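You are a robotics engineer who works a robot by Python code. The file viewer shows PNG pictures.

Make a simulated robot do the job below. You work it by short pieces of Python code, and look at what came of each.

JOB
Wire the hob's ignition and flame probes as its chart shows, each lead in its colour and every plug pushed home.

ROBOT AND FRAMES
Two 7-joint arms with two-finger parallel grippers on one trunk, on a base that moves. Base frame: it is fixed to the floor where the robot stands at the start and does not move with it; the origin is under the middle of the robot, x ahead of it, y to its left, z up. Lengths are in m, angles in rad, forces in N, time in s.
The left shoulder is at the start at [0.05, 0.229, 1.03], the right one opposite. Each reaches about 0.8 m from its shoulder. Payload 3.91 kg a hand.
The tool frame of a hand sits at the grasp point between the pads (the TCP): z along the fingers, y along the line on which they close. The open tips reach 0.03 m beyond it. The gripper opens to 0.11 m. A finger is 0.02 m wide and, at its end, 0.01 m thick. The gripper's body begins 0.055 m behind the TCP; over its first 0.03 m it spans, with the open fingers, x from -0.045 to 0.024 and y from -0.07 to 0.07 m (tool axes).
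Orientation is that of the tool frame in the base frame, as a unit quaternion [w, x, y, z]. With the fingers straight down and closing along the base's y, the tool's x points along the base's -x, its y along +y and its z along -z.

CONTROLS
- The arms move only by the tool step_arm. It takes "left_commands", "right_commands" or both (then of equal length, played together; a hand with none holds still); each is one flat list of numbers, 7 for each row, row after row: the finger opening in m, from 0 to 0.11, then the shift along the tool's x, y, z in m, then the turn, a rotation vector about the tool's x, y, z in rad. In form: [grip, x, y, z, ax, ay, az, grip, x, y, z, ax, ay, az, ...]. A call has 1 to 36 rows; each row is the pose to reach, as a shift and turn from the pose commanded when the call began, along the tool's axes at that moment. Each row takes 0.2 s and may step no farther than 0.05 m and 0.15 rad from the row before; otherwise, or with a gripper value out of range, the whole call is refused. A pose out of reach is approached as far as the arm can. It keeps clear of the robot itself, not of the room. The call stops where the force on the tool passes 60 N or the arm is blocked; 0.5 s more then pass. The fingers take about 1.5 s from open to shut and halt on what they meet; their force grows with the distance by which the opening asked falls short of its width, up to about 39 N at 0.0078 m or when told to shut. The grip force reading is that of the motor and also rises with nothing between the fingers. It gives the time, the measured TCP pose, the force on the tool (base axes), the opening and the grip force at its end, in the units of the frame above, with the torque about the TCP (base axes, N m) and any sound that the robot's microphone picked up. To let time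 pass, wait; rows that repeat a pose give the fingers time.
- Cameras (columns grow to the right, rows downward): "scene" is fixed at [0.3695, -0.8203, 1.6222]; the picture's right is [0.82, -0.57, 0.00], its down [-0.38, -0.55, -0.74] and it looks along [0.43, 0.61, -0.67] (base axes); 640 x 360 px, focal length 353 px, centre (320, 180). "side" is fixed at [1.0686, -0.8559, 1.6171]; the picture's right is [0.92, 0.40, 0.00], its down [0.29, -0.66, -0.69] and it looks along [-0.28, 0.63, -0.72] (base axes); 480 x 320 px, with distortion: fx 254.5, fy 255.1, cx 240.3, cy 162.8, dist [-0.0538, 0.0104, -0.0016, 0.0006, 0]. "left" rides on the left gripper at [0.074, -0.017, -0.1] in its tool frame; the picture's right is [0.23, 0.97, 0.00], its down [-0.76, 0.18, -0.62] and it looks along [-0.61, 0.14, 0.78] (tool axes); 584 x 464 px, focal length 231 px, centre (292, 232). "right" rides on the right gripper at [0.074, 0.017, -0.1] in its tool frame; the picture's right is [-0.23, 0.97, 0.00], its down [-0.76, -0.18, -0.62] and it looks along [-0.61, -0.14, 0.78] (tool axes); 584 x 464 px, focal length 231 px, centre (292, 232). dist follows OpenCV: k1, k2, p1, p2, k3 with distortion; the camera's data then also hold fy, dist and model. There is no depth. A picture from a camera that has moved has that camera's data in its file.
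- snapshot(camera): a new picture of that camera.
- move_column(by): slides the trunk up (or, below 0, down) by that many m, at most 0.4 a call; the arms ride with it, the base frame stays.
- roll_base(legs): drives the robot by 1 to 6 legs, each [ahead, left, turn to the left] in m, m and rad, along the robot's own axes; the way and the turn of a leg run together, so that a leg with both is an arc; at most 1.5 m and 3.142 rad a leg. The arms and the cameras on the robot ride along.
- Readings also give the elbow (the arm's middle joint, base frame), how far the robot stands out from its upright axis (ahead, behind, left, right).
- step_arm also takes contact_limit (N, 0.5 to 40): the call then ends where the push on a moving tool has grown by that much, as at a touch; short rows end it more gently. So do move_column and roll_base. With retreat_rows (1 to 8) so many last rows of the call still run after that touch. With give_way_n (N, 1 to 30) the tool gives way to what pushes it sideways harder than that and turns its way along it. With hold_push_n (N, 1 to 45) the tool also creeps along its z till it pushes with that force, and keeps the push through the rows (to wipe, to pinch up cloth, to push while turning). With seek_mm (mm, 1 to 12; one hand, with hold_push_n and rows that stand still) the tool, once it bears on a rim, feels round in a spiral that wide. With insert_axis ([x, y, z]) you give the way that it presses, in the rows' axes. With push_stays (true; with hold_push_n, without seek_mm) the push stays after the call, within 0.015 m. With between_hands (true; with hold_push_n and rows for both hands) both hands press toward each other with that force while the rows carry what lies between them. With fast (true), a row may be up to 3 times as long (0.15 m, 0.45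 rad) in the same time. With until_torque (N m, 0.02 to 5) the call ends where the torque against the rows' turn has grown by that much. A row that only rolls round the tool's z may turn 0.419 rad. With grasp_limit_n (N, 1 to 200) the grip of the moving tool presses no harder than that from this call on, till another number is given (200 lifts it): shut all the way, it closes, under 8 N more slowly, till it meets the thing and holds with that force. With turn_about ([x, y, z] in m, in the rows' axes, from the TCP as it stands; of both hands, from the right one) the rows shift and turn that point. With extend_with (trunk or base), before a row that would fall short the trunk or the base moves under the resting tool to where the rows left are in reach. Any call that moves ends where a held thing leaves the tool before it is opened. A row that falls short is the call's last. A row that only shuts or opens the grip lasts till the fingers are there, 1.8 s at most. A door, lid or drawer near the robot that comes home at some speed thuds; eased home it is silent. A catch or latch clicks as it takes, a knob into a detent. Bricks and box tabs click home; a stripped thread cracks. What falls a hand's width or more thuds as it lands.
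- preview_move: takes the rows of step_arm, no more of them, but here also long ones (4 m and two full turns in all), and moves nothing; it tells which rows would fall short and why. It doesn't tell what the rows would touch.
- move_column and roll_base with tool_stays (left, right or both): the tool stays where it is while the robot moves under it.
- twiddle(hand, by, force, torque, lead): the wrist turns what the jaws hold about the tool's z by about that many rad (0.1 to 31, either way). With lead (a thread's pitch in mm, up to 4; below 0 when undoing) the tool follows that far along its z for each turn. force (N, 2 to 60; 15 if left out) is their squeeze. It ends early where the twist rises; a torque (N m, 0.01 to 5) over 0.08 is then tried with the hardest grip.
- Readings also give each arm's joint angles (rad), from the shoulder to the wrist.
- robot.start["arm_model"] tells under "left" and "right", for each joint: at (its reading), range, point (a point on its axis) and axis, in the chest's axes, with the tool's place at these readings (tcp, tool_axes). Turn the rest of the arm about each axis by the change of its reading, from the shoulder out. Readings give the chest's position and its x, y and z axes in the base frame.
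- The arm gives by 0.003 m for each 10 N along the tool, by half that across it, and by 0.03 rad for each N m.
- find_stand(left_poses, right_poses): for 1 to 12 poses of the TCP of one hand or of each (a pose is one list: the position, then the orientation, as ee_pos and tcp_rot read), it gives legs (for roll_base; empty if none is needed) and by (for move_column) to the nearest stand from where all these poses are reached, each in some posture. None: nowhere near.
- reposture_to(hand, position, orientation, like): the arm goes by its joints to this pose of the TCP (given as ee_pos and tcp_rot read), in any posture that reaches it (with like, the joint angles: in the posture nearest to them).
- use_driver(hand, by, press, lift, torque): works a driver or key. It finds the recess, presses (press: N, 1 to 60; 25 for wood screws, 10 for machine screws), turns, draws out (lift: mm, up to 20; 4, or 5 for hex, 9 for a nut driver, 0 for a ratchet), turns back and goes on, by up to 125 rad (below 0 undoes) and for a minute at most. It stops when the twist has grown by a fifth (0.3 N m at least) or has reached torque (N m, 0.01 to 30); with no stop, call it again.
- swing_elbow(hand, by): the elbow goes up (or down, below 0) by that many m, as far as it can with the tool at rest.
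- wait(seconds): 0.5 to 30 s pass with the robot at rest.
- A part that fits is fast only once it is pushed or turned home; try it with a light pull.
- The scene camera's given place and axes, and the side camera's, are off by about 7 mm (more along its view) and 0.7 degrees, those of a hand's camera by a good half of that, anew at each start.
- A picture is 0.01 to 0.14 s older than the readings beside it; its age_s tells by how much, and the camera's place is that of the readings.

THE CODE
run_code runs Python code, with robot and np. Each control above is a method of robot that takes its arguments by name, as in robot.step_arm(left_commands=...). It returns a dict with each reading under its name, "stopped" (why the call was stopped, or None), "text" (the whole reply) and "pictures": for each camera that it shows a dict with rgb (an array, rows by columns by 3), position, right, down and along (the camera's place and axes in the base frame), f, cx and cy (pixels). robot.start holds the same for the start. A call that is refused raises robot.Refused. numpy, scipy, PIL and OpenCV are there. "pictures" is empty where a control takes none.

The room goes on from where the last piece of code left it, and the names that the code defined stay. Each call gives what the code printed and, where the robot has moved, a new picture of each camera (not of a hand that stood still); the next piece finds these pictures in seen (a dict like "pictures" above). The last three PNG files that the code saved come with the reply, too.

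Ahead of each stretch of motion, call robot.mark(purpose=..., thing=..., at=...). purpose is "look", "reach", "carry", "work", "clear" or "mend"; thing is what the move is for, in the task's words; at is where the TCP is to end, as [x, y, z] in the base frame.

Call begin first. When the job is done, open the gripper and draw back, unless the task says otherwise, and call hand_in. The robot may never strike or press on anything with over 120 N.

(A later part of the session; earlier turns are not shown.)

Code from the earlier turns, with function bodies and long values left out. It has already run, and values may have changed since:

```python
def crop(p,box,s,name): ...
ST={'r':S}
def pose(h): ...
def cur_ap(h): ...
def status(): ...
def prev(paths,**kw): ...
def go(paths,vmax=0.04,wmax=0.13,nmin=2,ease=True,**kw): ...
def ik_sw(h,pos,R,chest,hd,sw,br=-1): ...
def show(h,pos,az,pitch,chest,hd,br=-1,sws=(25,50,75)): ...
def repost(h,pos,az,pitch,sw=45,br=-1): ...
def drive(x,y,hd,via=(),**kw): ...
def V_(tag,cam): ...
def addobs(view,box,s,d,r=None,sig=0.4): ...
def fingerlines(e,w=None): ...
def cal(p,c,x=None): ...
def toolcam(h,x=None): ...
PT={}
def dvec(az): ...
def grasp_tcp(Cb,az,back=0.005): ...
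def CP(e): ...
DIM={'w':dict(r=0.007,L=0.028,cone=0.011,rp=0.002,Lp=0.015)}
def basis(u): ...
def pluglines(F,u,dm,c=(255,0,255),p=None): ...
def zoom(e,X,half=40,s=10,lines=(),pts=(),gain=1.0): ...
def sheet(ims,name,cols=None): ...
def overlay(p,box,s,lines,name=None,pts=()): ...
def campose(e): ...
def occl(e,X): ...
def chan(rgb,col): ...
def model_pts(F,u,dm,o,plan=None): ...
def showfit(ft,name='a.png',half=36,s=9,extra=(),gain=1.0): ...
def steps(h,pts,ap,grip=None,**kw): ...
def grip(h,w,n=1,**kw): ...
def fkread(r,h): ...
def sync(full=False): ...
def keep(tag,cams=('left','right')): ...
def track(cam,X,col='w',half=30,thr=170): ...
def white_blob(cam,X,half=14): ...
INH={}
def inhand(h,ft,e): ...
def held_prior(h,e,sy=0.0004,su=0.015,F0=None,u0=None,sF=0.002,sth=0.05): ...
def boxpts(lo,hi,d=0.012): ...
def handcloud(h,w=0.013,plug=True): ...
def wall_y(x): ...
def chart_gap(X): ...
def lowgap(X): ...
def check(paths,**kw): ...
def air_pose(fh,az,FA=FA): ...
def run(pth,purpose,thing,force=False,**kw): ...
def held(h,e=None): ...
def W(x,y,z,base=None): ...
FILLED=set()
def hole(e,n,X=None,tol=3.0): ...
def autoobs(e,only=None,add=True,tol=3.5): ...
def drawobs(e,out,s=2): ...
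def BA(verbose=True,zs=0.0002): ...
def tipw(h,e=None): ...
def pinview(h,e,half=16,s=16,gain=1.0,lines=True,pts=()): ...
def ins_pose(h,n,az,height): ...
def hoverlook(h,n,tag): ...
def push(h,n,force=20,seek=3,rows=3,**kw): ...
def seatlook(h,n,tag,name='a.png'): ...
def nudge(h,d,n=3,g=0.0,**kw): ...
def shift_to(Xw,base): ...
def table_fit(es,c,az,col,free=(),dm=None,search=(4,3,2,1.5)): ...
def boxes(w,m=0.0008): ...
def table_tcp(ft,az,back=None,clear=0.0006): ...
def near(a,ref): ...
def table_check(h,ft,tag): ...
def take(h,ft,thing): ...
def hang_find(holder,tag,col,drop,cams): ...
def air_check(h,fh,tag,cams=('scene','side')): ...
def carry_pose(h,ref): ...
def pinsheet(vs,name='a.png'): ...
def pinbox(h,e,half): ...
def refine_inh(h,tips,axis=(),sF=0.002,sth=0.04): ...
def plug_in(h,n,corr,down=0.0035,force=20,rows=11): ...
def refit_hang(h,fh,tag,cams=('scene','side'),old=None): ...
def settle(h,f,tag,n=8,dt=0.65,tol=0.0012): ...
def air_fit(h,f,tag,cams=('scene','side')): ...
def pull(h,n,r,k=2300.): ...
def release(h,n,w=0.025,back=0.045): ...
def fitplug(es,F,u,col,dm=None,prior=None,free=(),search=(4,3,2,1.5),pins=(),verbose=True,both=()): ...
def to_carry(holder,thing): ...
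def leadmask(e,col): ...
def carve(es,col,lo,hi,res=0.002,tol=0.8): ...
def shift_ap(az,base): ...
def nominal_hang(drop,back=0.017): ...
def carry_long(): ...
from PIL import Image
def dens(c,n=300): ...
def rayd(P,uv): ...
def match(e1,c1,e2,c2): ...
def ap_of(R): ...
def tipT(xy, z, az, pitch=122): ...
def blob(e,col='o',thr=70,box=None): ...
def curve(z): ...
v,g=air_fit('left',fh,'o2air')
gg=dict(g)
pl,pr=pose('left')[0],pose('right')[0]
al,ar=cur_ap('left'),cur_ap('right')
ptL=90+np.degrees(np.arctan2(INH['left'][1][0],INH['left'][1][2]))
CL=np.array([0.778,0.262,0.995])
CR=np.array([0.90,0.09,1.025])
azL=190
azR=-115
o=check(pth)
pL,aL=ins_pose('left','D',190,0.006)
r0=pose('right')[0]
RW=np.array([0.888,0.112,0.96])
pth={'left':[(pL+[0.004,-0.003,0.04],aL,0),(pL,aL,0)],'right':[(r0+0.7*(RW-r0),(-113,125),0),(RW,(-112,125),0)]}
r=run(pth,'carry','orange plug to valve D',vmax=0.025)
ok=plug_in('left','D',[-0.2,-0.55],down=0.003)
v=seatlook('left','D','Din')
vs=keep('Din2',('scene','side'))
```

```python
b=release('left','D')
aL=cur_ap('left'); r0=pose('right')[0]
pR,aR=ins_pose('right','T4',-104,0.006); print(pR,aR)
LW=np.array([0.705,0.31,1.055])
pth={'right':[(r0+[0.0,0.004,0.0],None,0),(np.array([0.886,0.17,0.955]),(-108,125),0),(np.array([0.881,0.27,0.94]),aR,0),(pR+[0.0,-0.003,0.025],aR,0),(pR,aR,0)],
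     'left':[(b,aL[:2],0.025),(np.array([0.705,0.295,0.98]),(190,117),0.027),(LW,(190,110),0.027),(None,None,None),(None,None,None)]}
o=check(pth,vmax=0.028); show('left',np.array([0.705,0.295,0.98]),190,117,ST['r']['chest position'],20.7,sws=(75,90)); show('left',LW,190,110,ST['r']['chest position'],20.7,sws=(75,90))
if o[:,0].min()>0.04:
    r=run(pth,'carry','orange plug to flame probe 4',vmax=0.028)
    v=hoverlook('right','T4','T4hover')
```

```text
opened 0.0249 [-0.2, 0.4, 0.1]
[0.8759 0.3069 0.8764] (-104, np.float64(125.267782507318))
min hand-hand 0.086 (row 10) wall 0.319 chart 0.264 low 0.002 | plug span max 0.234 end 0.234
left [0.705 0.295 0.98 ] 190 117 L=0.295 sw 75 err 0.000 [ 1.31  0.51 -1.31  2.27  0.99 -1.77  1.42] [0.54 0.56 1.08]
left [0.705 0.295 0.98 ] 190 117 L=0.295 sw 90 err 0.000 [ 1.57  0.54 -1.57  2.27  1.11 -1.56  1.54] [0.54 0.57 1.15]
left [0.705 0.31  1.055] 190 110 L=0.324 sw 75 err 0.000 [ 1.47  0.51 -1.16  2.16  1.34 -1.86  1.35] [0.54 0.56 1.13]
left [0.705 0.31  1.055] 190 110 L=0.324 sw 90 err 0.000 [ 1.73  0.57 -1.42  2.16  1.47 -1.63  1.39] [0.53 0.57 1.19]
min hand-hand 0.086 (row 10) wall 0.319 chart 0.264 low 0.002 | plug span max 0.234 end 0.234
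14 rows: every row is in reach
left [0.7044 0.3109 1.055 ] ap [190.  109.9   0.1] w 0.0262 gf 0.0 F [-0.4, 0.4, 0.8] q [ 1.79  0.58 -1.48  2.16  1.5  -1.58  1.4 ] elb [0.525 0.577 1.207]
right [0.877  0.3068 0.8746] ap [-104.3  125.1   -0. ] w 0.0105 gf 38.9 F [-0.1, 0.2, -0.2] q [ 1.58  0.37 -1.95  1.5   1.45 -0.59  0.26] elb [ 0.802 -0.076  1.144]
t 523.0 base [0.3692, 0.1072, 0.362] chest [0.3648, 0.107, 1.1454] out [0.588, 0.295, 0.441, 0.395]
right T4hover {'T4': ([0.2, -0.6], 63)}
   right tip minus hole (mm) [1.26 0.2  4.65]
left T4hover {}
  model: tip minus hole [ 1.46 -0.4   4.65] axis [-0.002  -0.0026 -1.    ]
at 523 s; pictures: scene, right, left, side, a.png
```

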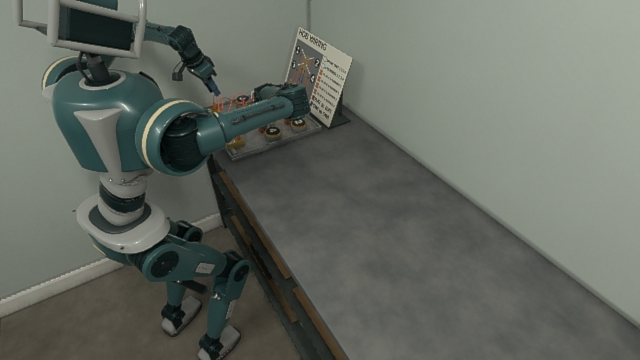

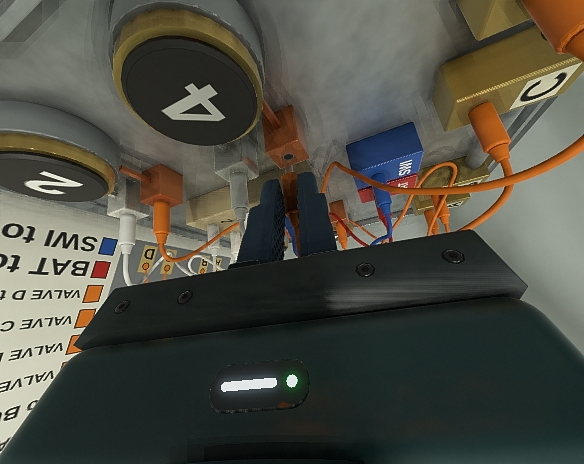

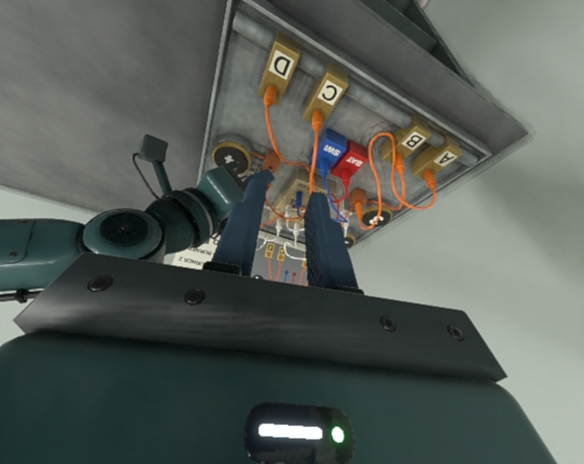

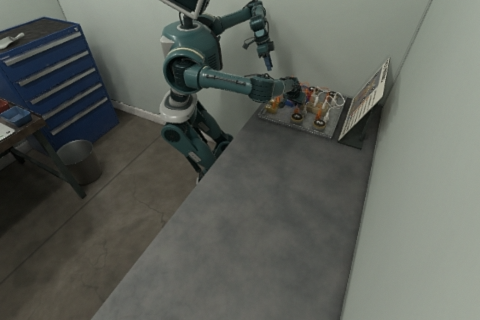

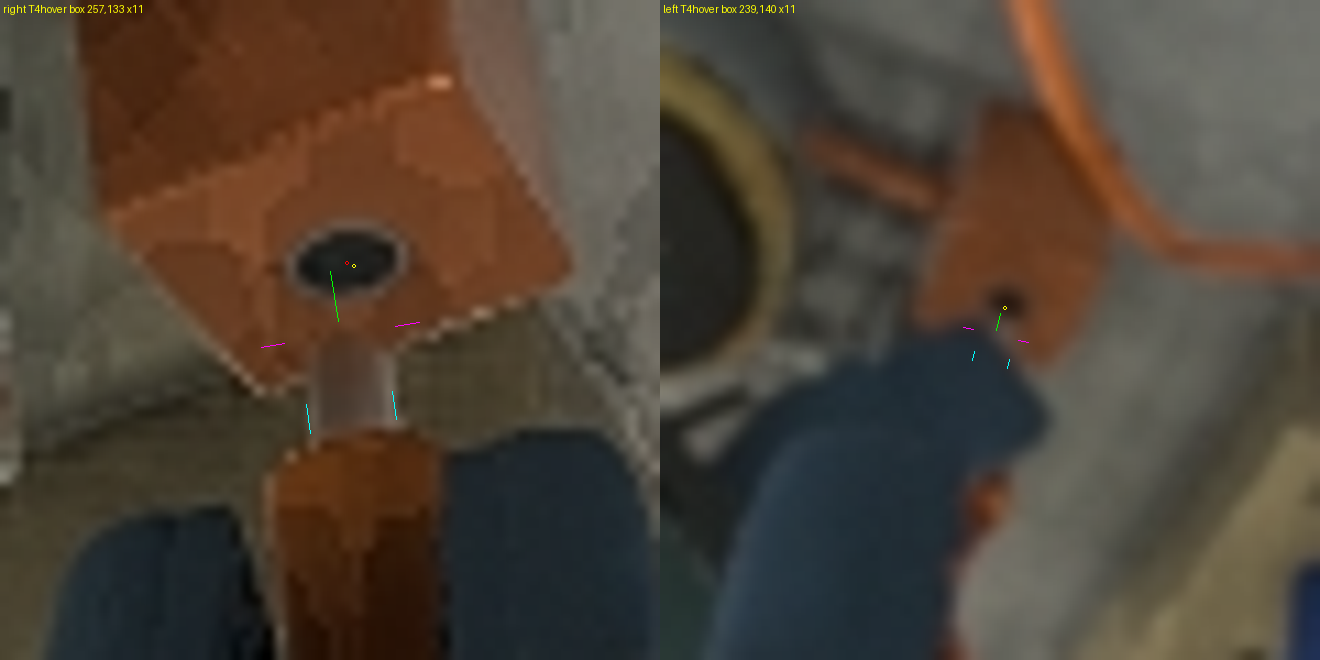

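```python
ok=plug_in('right','T4',[-1.2,-0.15],down=0.002); print(ok)
if ok: FILLED.add('T4')
v=seatlook('right','T4','T4in'); print(len(FILLED),sorted(FILLED))
```

```text
time: 525.8
right_ee_pos: [0.8753, 0.3067, 0.8591]
right_contact_force: [-1.7, -4.9, 19.6]
right_mean force: [-1.69, -3.9, 12.89]
right_ft_torque: [0.1, -0.02, 0.04]
right_gripper_width: 0.0105
right_grip_force: 38.9
right joints allow a turn about the tool's z of: [3.665, -3.316]
heard: snap
stops so far: 1
face minus socket (mm) [-0.2   0.19  0.19]
nudge [0, 0, 0.00982608695652174] F [1.5, 0.0, 2.1] mean None pos [0.8753, 0.3071, 0.8593] []
nudge [0, 0, 0.002217391304347826] F [1.2, 2.4, -0.3] mean [1.38, 2.14, 0.1] pos [0.8754, 0.3072, 0.8594] []
nudge [0, 0, 0.0011739130434782609] F [1.0, 2.6, -1.4] mean [1.35, 2.74, -1.21] pos [0.8754, 0.3072, 0.8594] []
nudge [0, 0, 0.0006956521739130435] F [1.7, 2.8, -2.5] mean [1.91, 3.09, -2.75] pos [0.8765, 0.3062, 0.8607] []
pull -2.5 rise 0.0016 HOLDS
True
20 ['A', 'B', 'BAT', 'C', 'D', 'E1', 'E2', 'E3', 'E4', 'S1', 'S2', 'S3', 'S4', 'SB', 'SS', 'SWI', 'T1', 'T2', 'T3', 'T4']
at 529 s; pictures: scene, right, side, a.png
```

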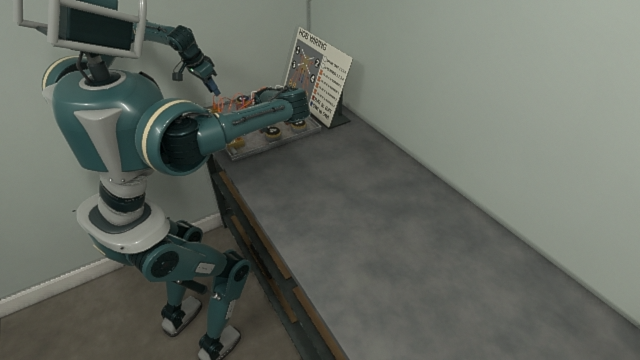

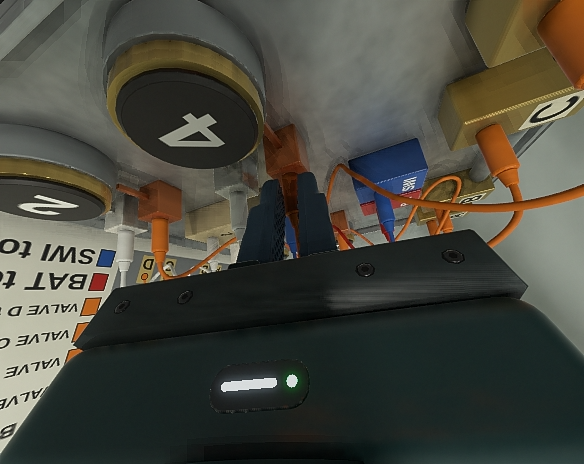

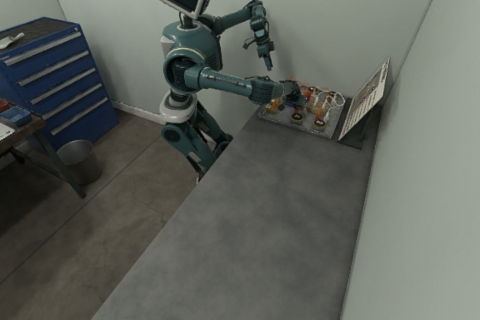

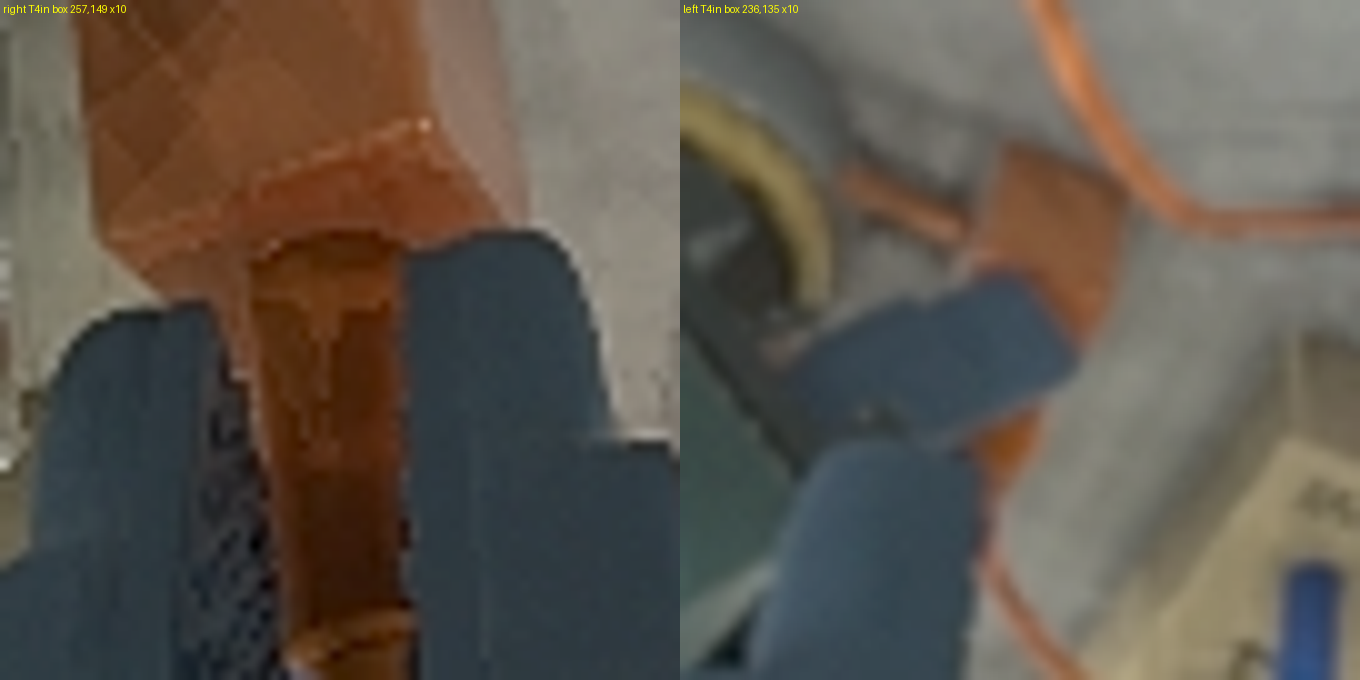

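```python
b=release('right','T4',w=0.023,back=0.06); aR=cur_ap('right')
r=run({'right':[(b,aR[:2],0.023),(b+[-0.004,-0.045,0.05],(-103,123),0.03),(np.array([0.872,0.17,1.02]),(-100,116),0.04)]},'clear','plug in flame probe 4',vmax=0.03)
v=keep('final1',('left','right','scene','side'))
Image.fromarray(v['right']['p']['rgb'][:280,100:560]).rotate(180).resize((1380,840),Image.BICUBIC).save('a.png')
Image.fromarray(v['left']['p']['rgb'][20:290,170:520]).rotate(180).resize((1400,1080),Image.BICUBIC).save('b.png')
crop(v['side']['p'],(250,55,370,150),9,'c.png')
```

```text
opened 0.0225 [0.2, 0.3, -0.4]
min hand-hand 0.086 (row 2) wall 0.319 chart 0.263 low 0.012 | plug span max 0.239 end 0.199
10 rows: every row is in reach
left [0.7035 0.3091 1.0549] ap [190.  110.    0.1] w 0.0262 gf 0.0 F [-1.1, 0.0, -0.4] q [ 1.8   0.58 -1.48  2.15  1.51 -1.58  1.39] elb [0.522 0.576 1.207]
right [0.8713 0.17   1.0196] ap [-99.8 116.2  -0.3] w 0.0395 gf 0.1 F [-0.4, 0.2, -0.2] q [ 1.89  0.78 -1.83  1.81  1.81 -1.03 -0.05] elb [ 0.775 -0.202  1.212]
t 532.1 base [0.3692, 0.1073, 0.362] chest [0.3658, 0.1071, 1.1433] out [0.544, 0.295, 0.441, 0.499]
at 532 s; pictures: scene, right, side, a.png, b.png, c.png
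```

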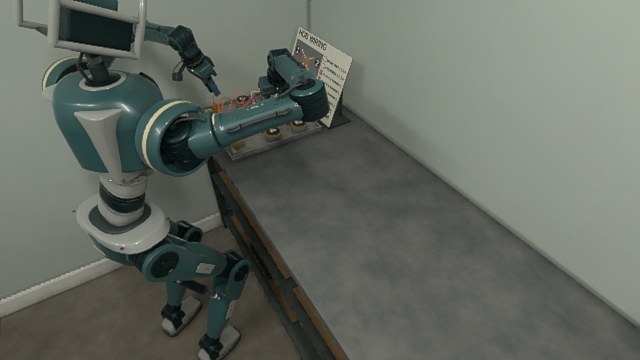

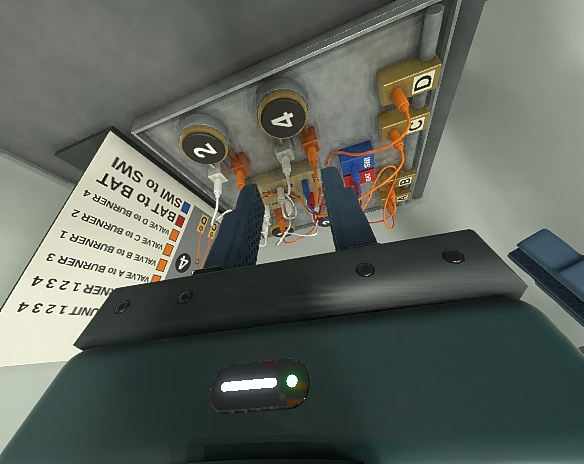

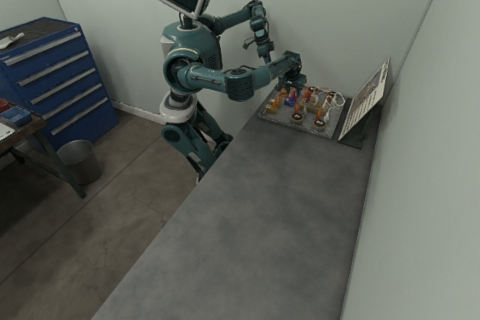

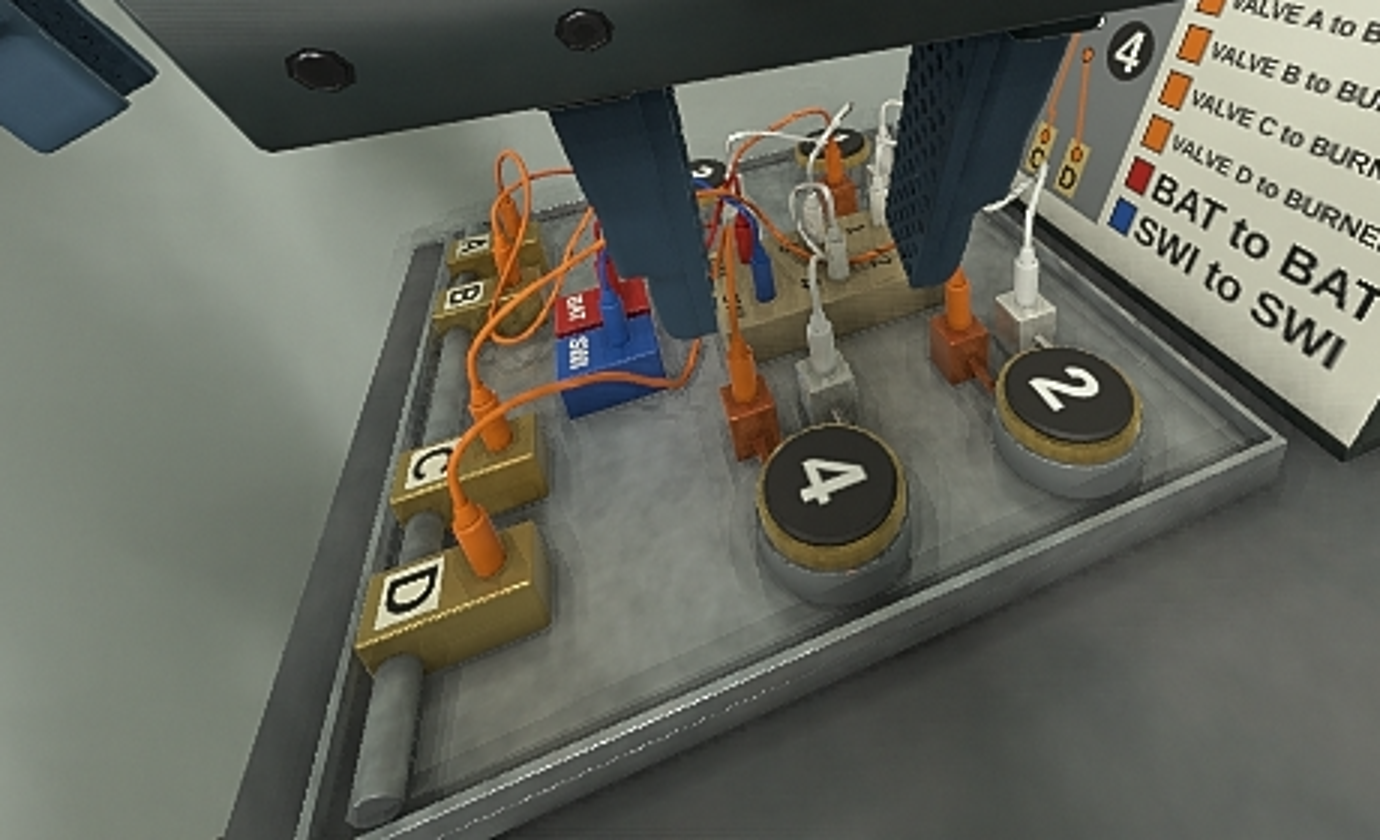

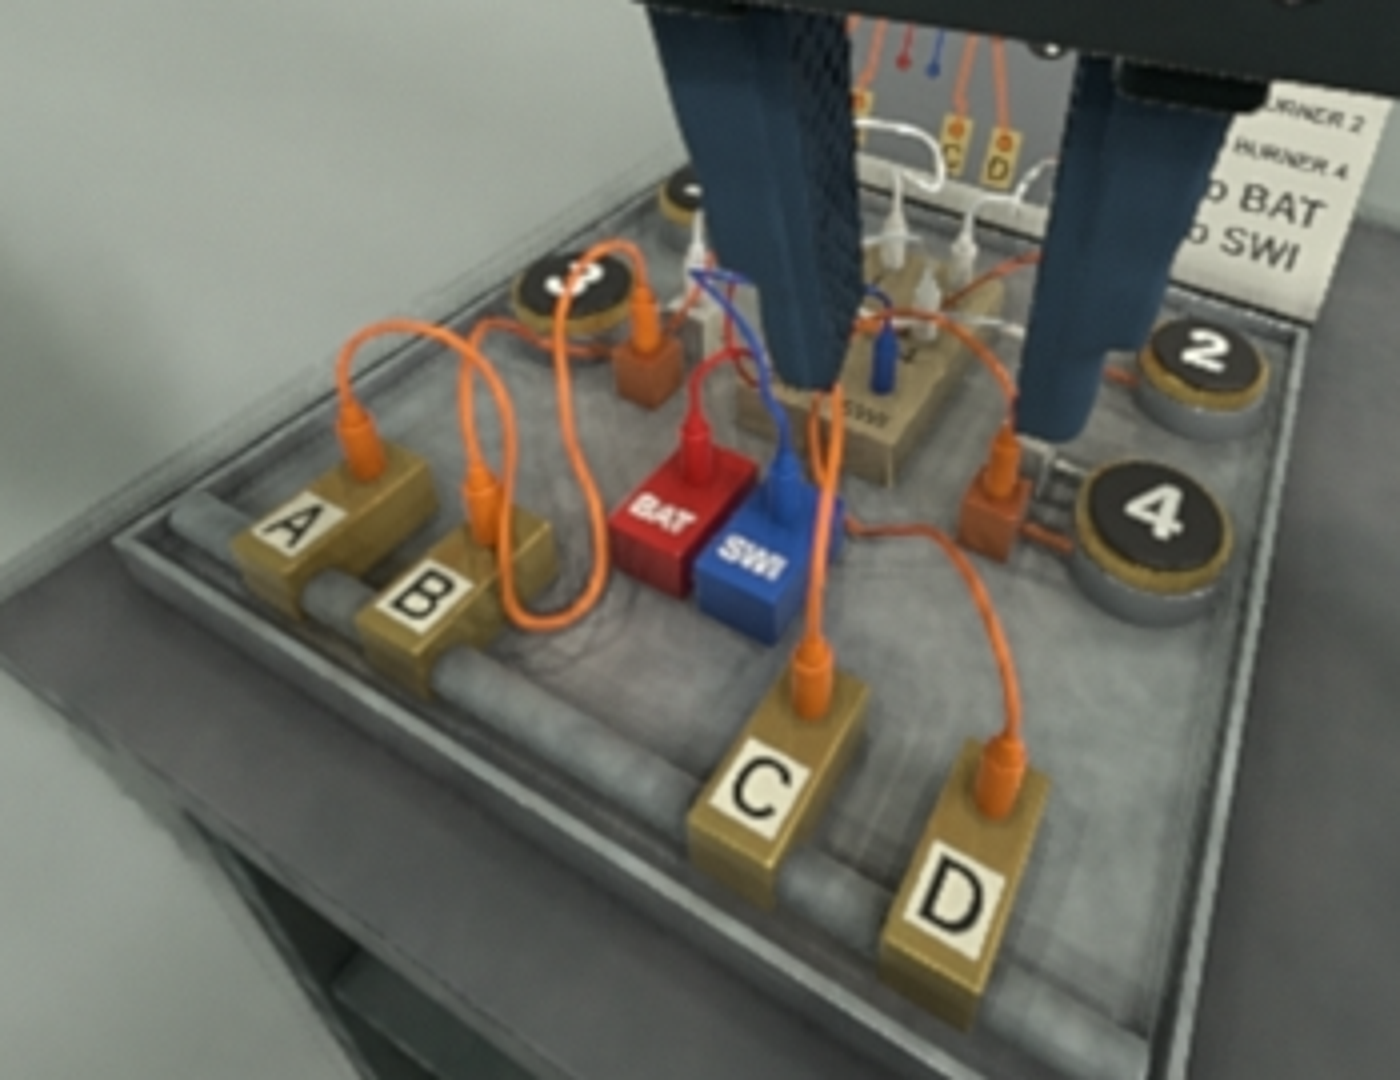

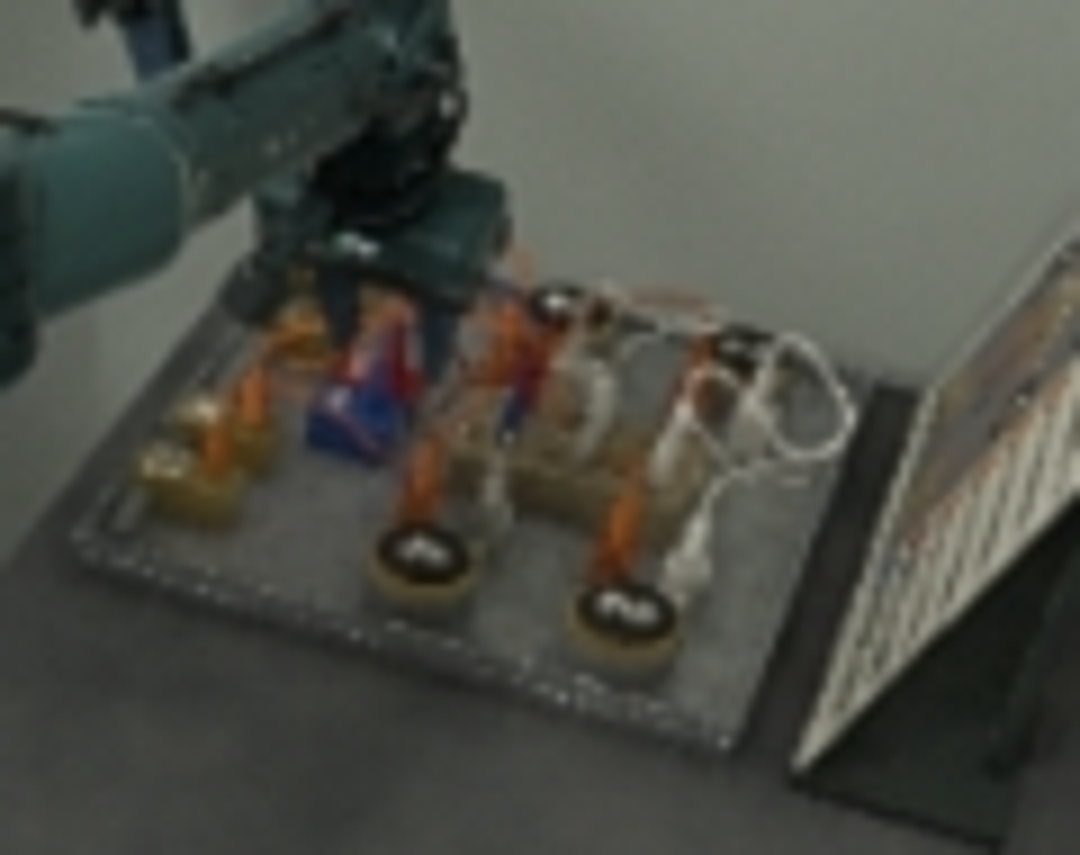

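```python
colof=lambda n:'r' if n in('BAT','SB') else 'b' if n in('SWI','SS') else 'w' if n[0] in 'SE' else 'o'
def pz(n,e,px=240):
    P=CP(e); X=PT[n]+[0,0,0.012]; d=(X-P['position'])@P['along']; half=max(8,int(round(0.03*P['f']/d))); s=max(1,px//(2*half))
    im=zoom(e,X,half,s,pluglines(PT[n],np.array([0,0,-1.]),dict(DIM[colof(n)],Lp=0.0001),p=P)[:],gain=1.15).resize((px,px))
    from PIL import ImageDraw; ImageDraw.Draw(im).text((4,px-14),n,fill=(0,255,255)); return im
fr,fl=V_('final1','right'),V_('final1','left')
pick={'A':fl,'B':fl,'C':fl,'D':fr,'BAT':fl,'SWI':fl,'T3':fl,'T4':fr,'E4':fr,'T2':fr,'E2':fr,'SS':fl,'S4':fr,'S3':V_('o2board','left'),'S2':fl,'S1':fl,'T1':fr,'E1':fr,'E3':fl,'SB':fr}
sheet([pz(n,e) for n,e in pick.items()],'a.png',5)
Image.fromarray(V_('o2hang','right')['p']['rgb'][30:245,275:580]).resize((1220,860),Image.BICUBIC).save('b.png')
Image.fromarray(V_('rhang','right')['p']['rgb'][0:215,400:584]).rotate(90,expand=True).resize((1075,920),Image.BICUBIC).save('c.png')
```

```text
at 532 s; pictures: a.png, b.png, c.png
```

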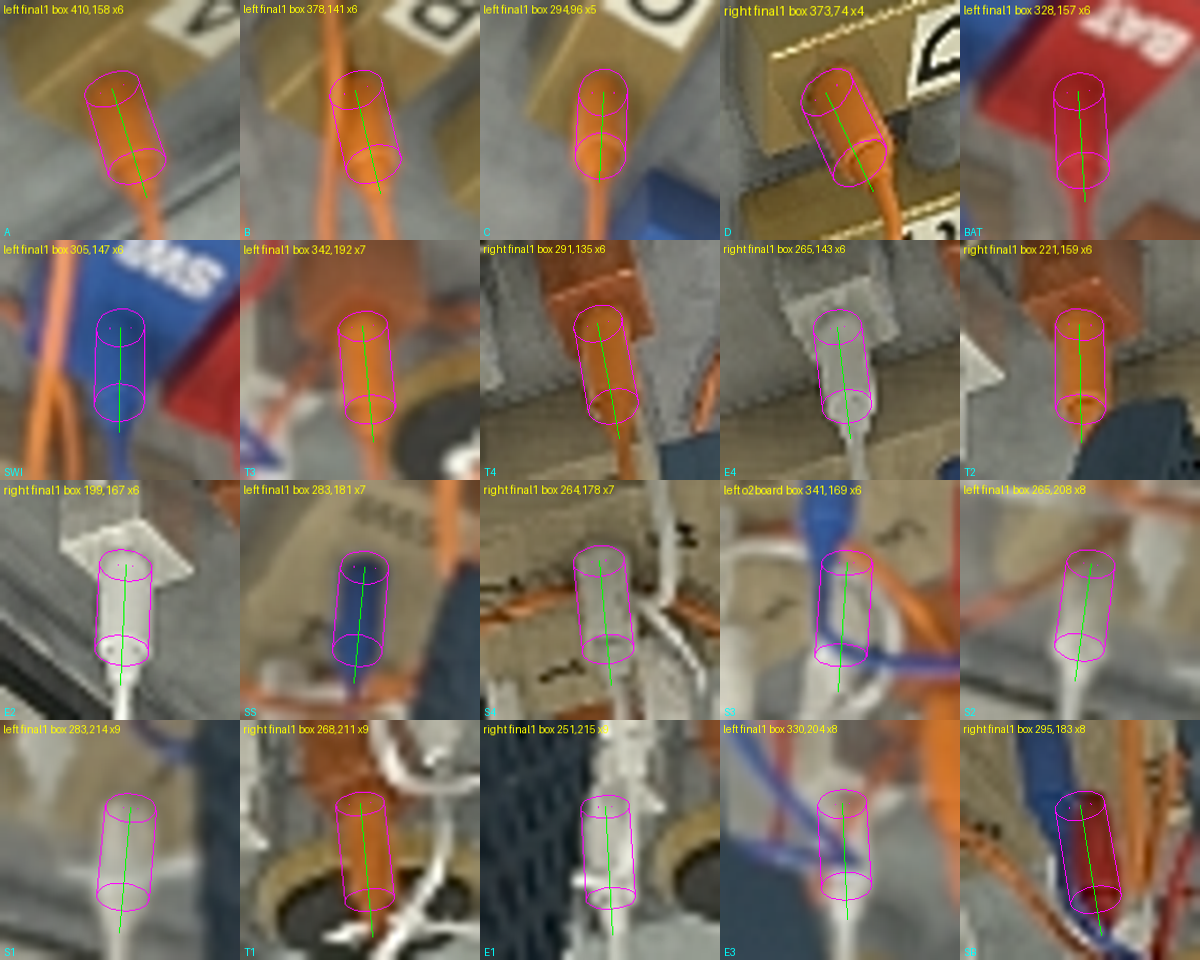

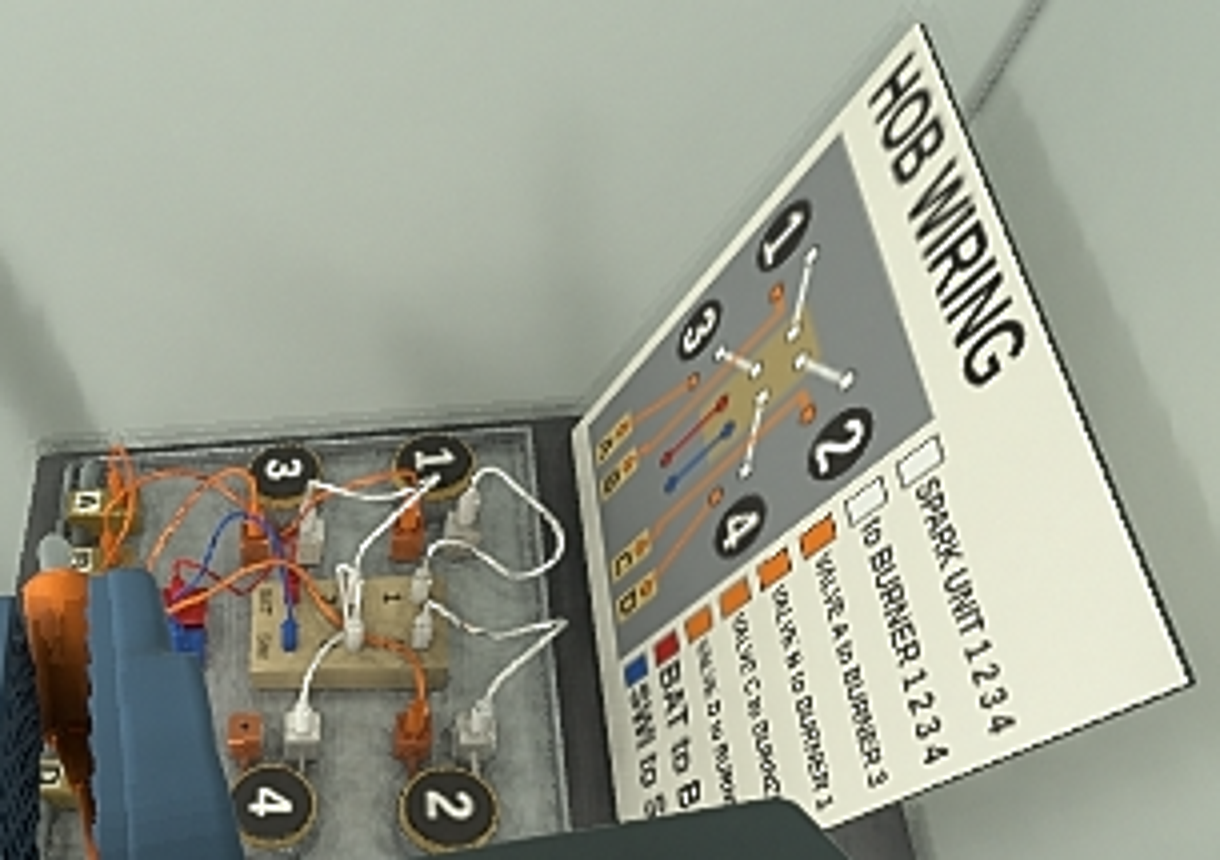

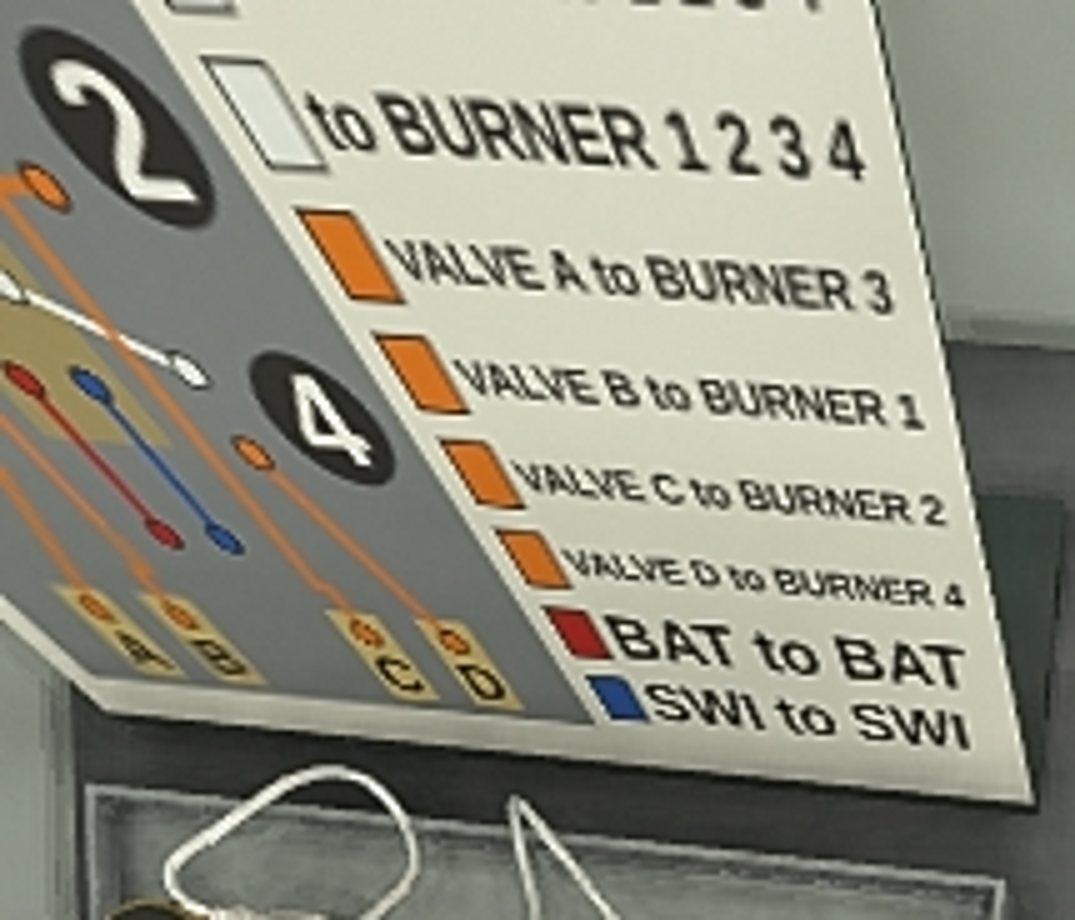

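Request:
hand_in()

```text
Handed in.
```

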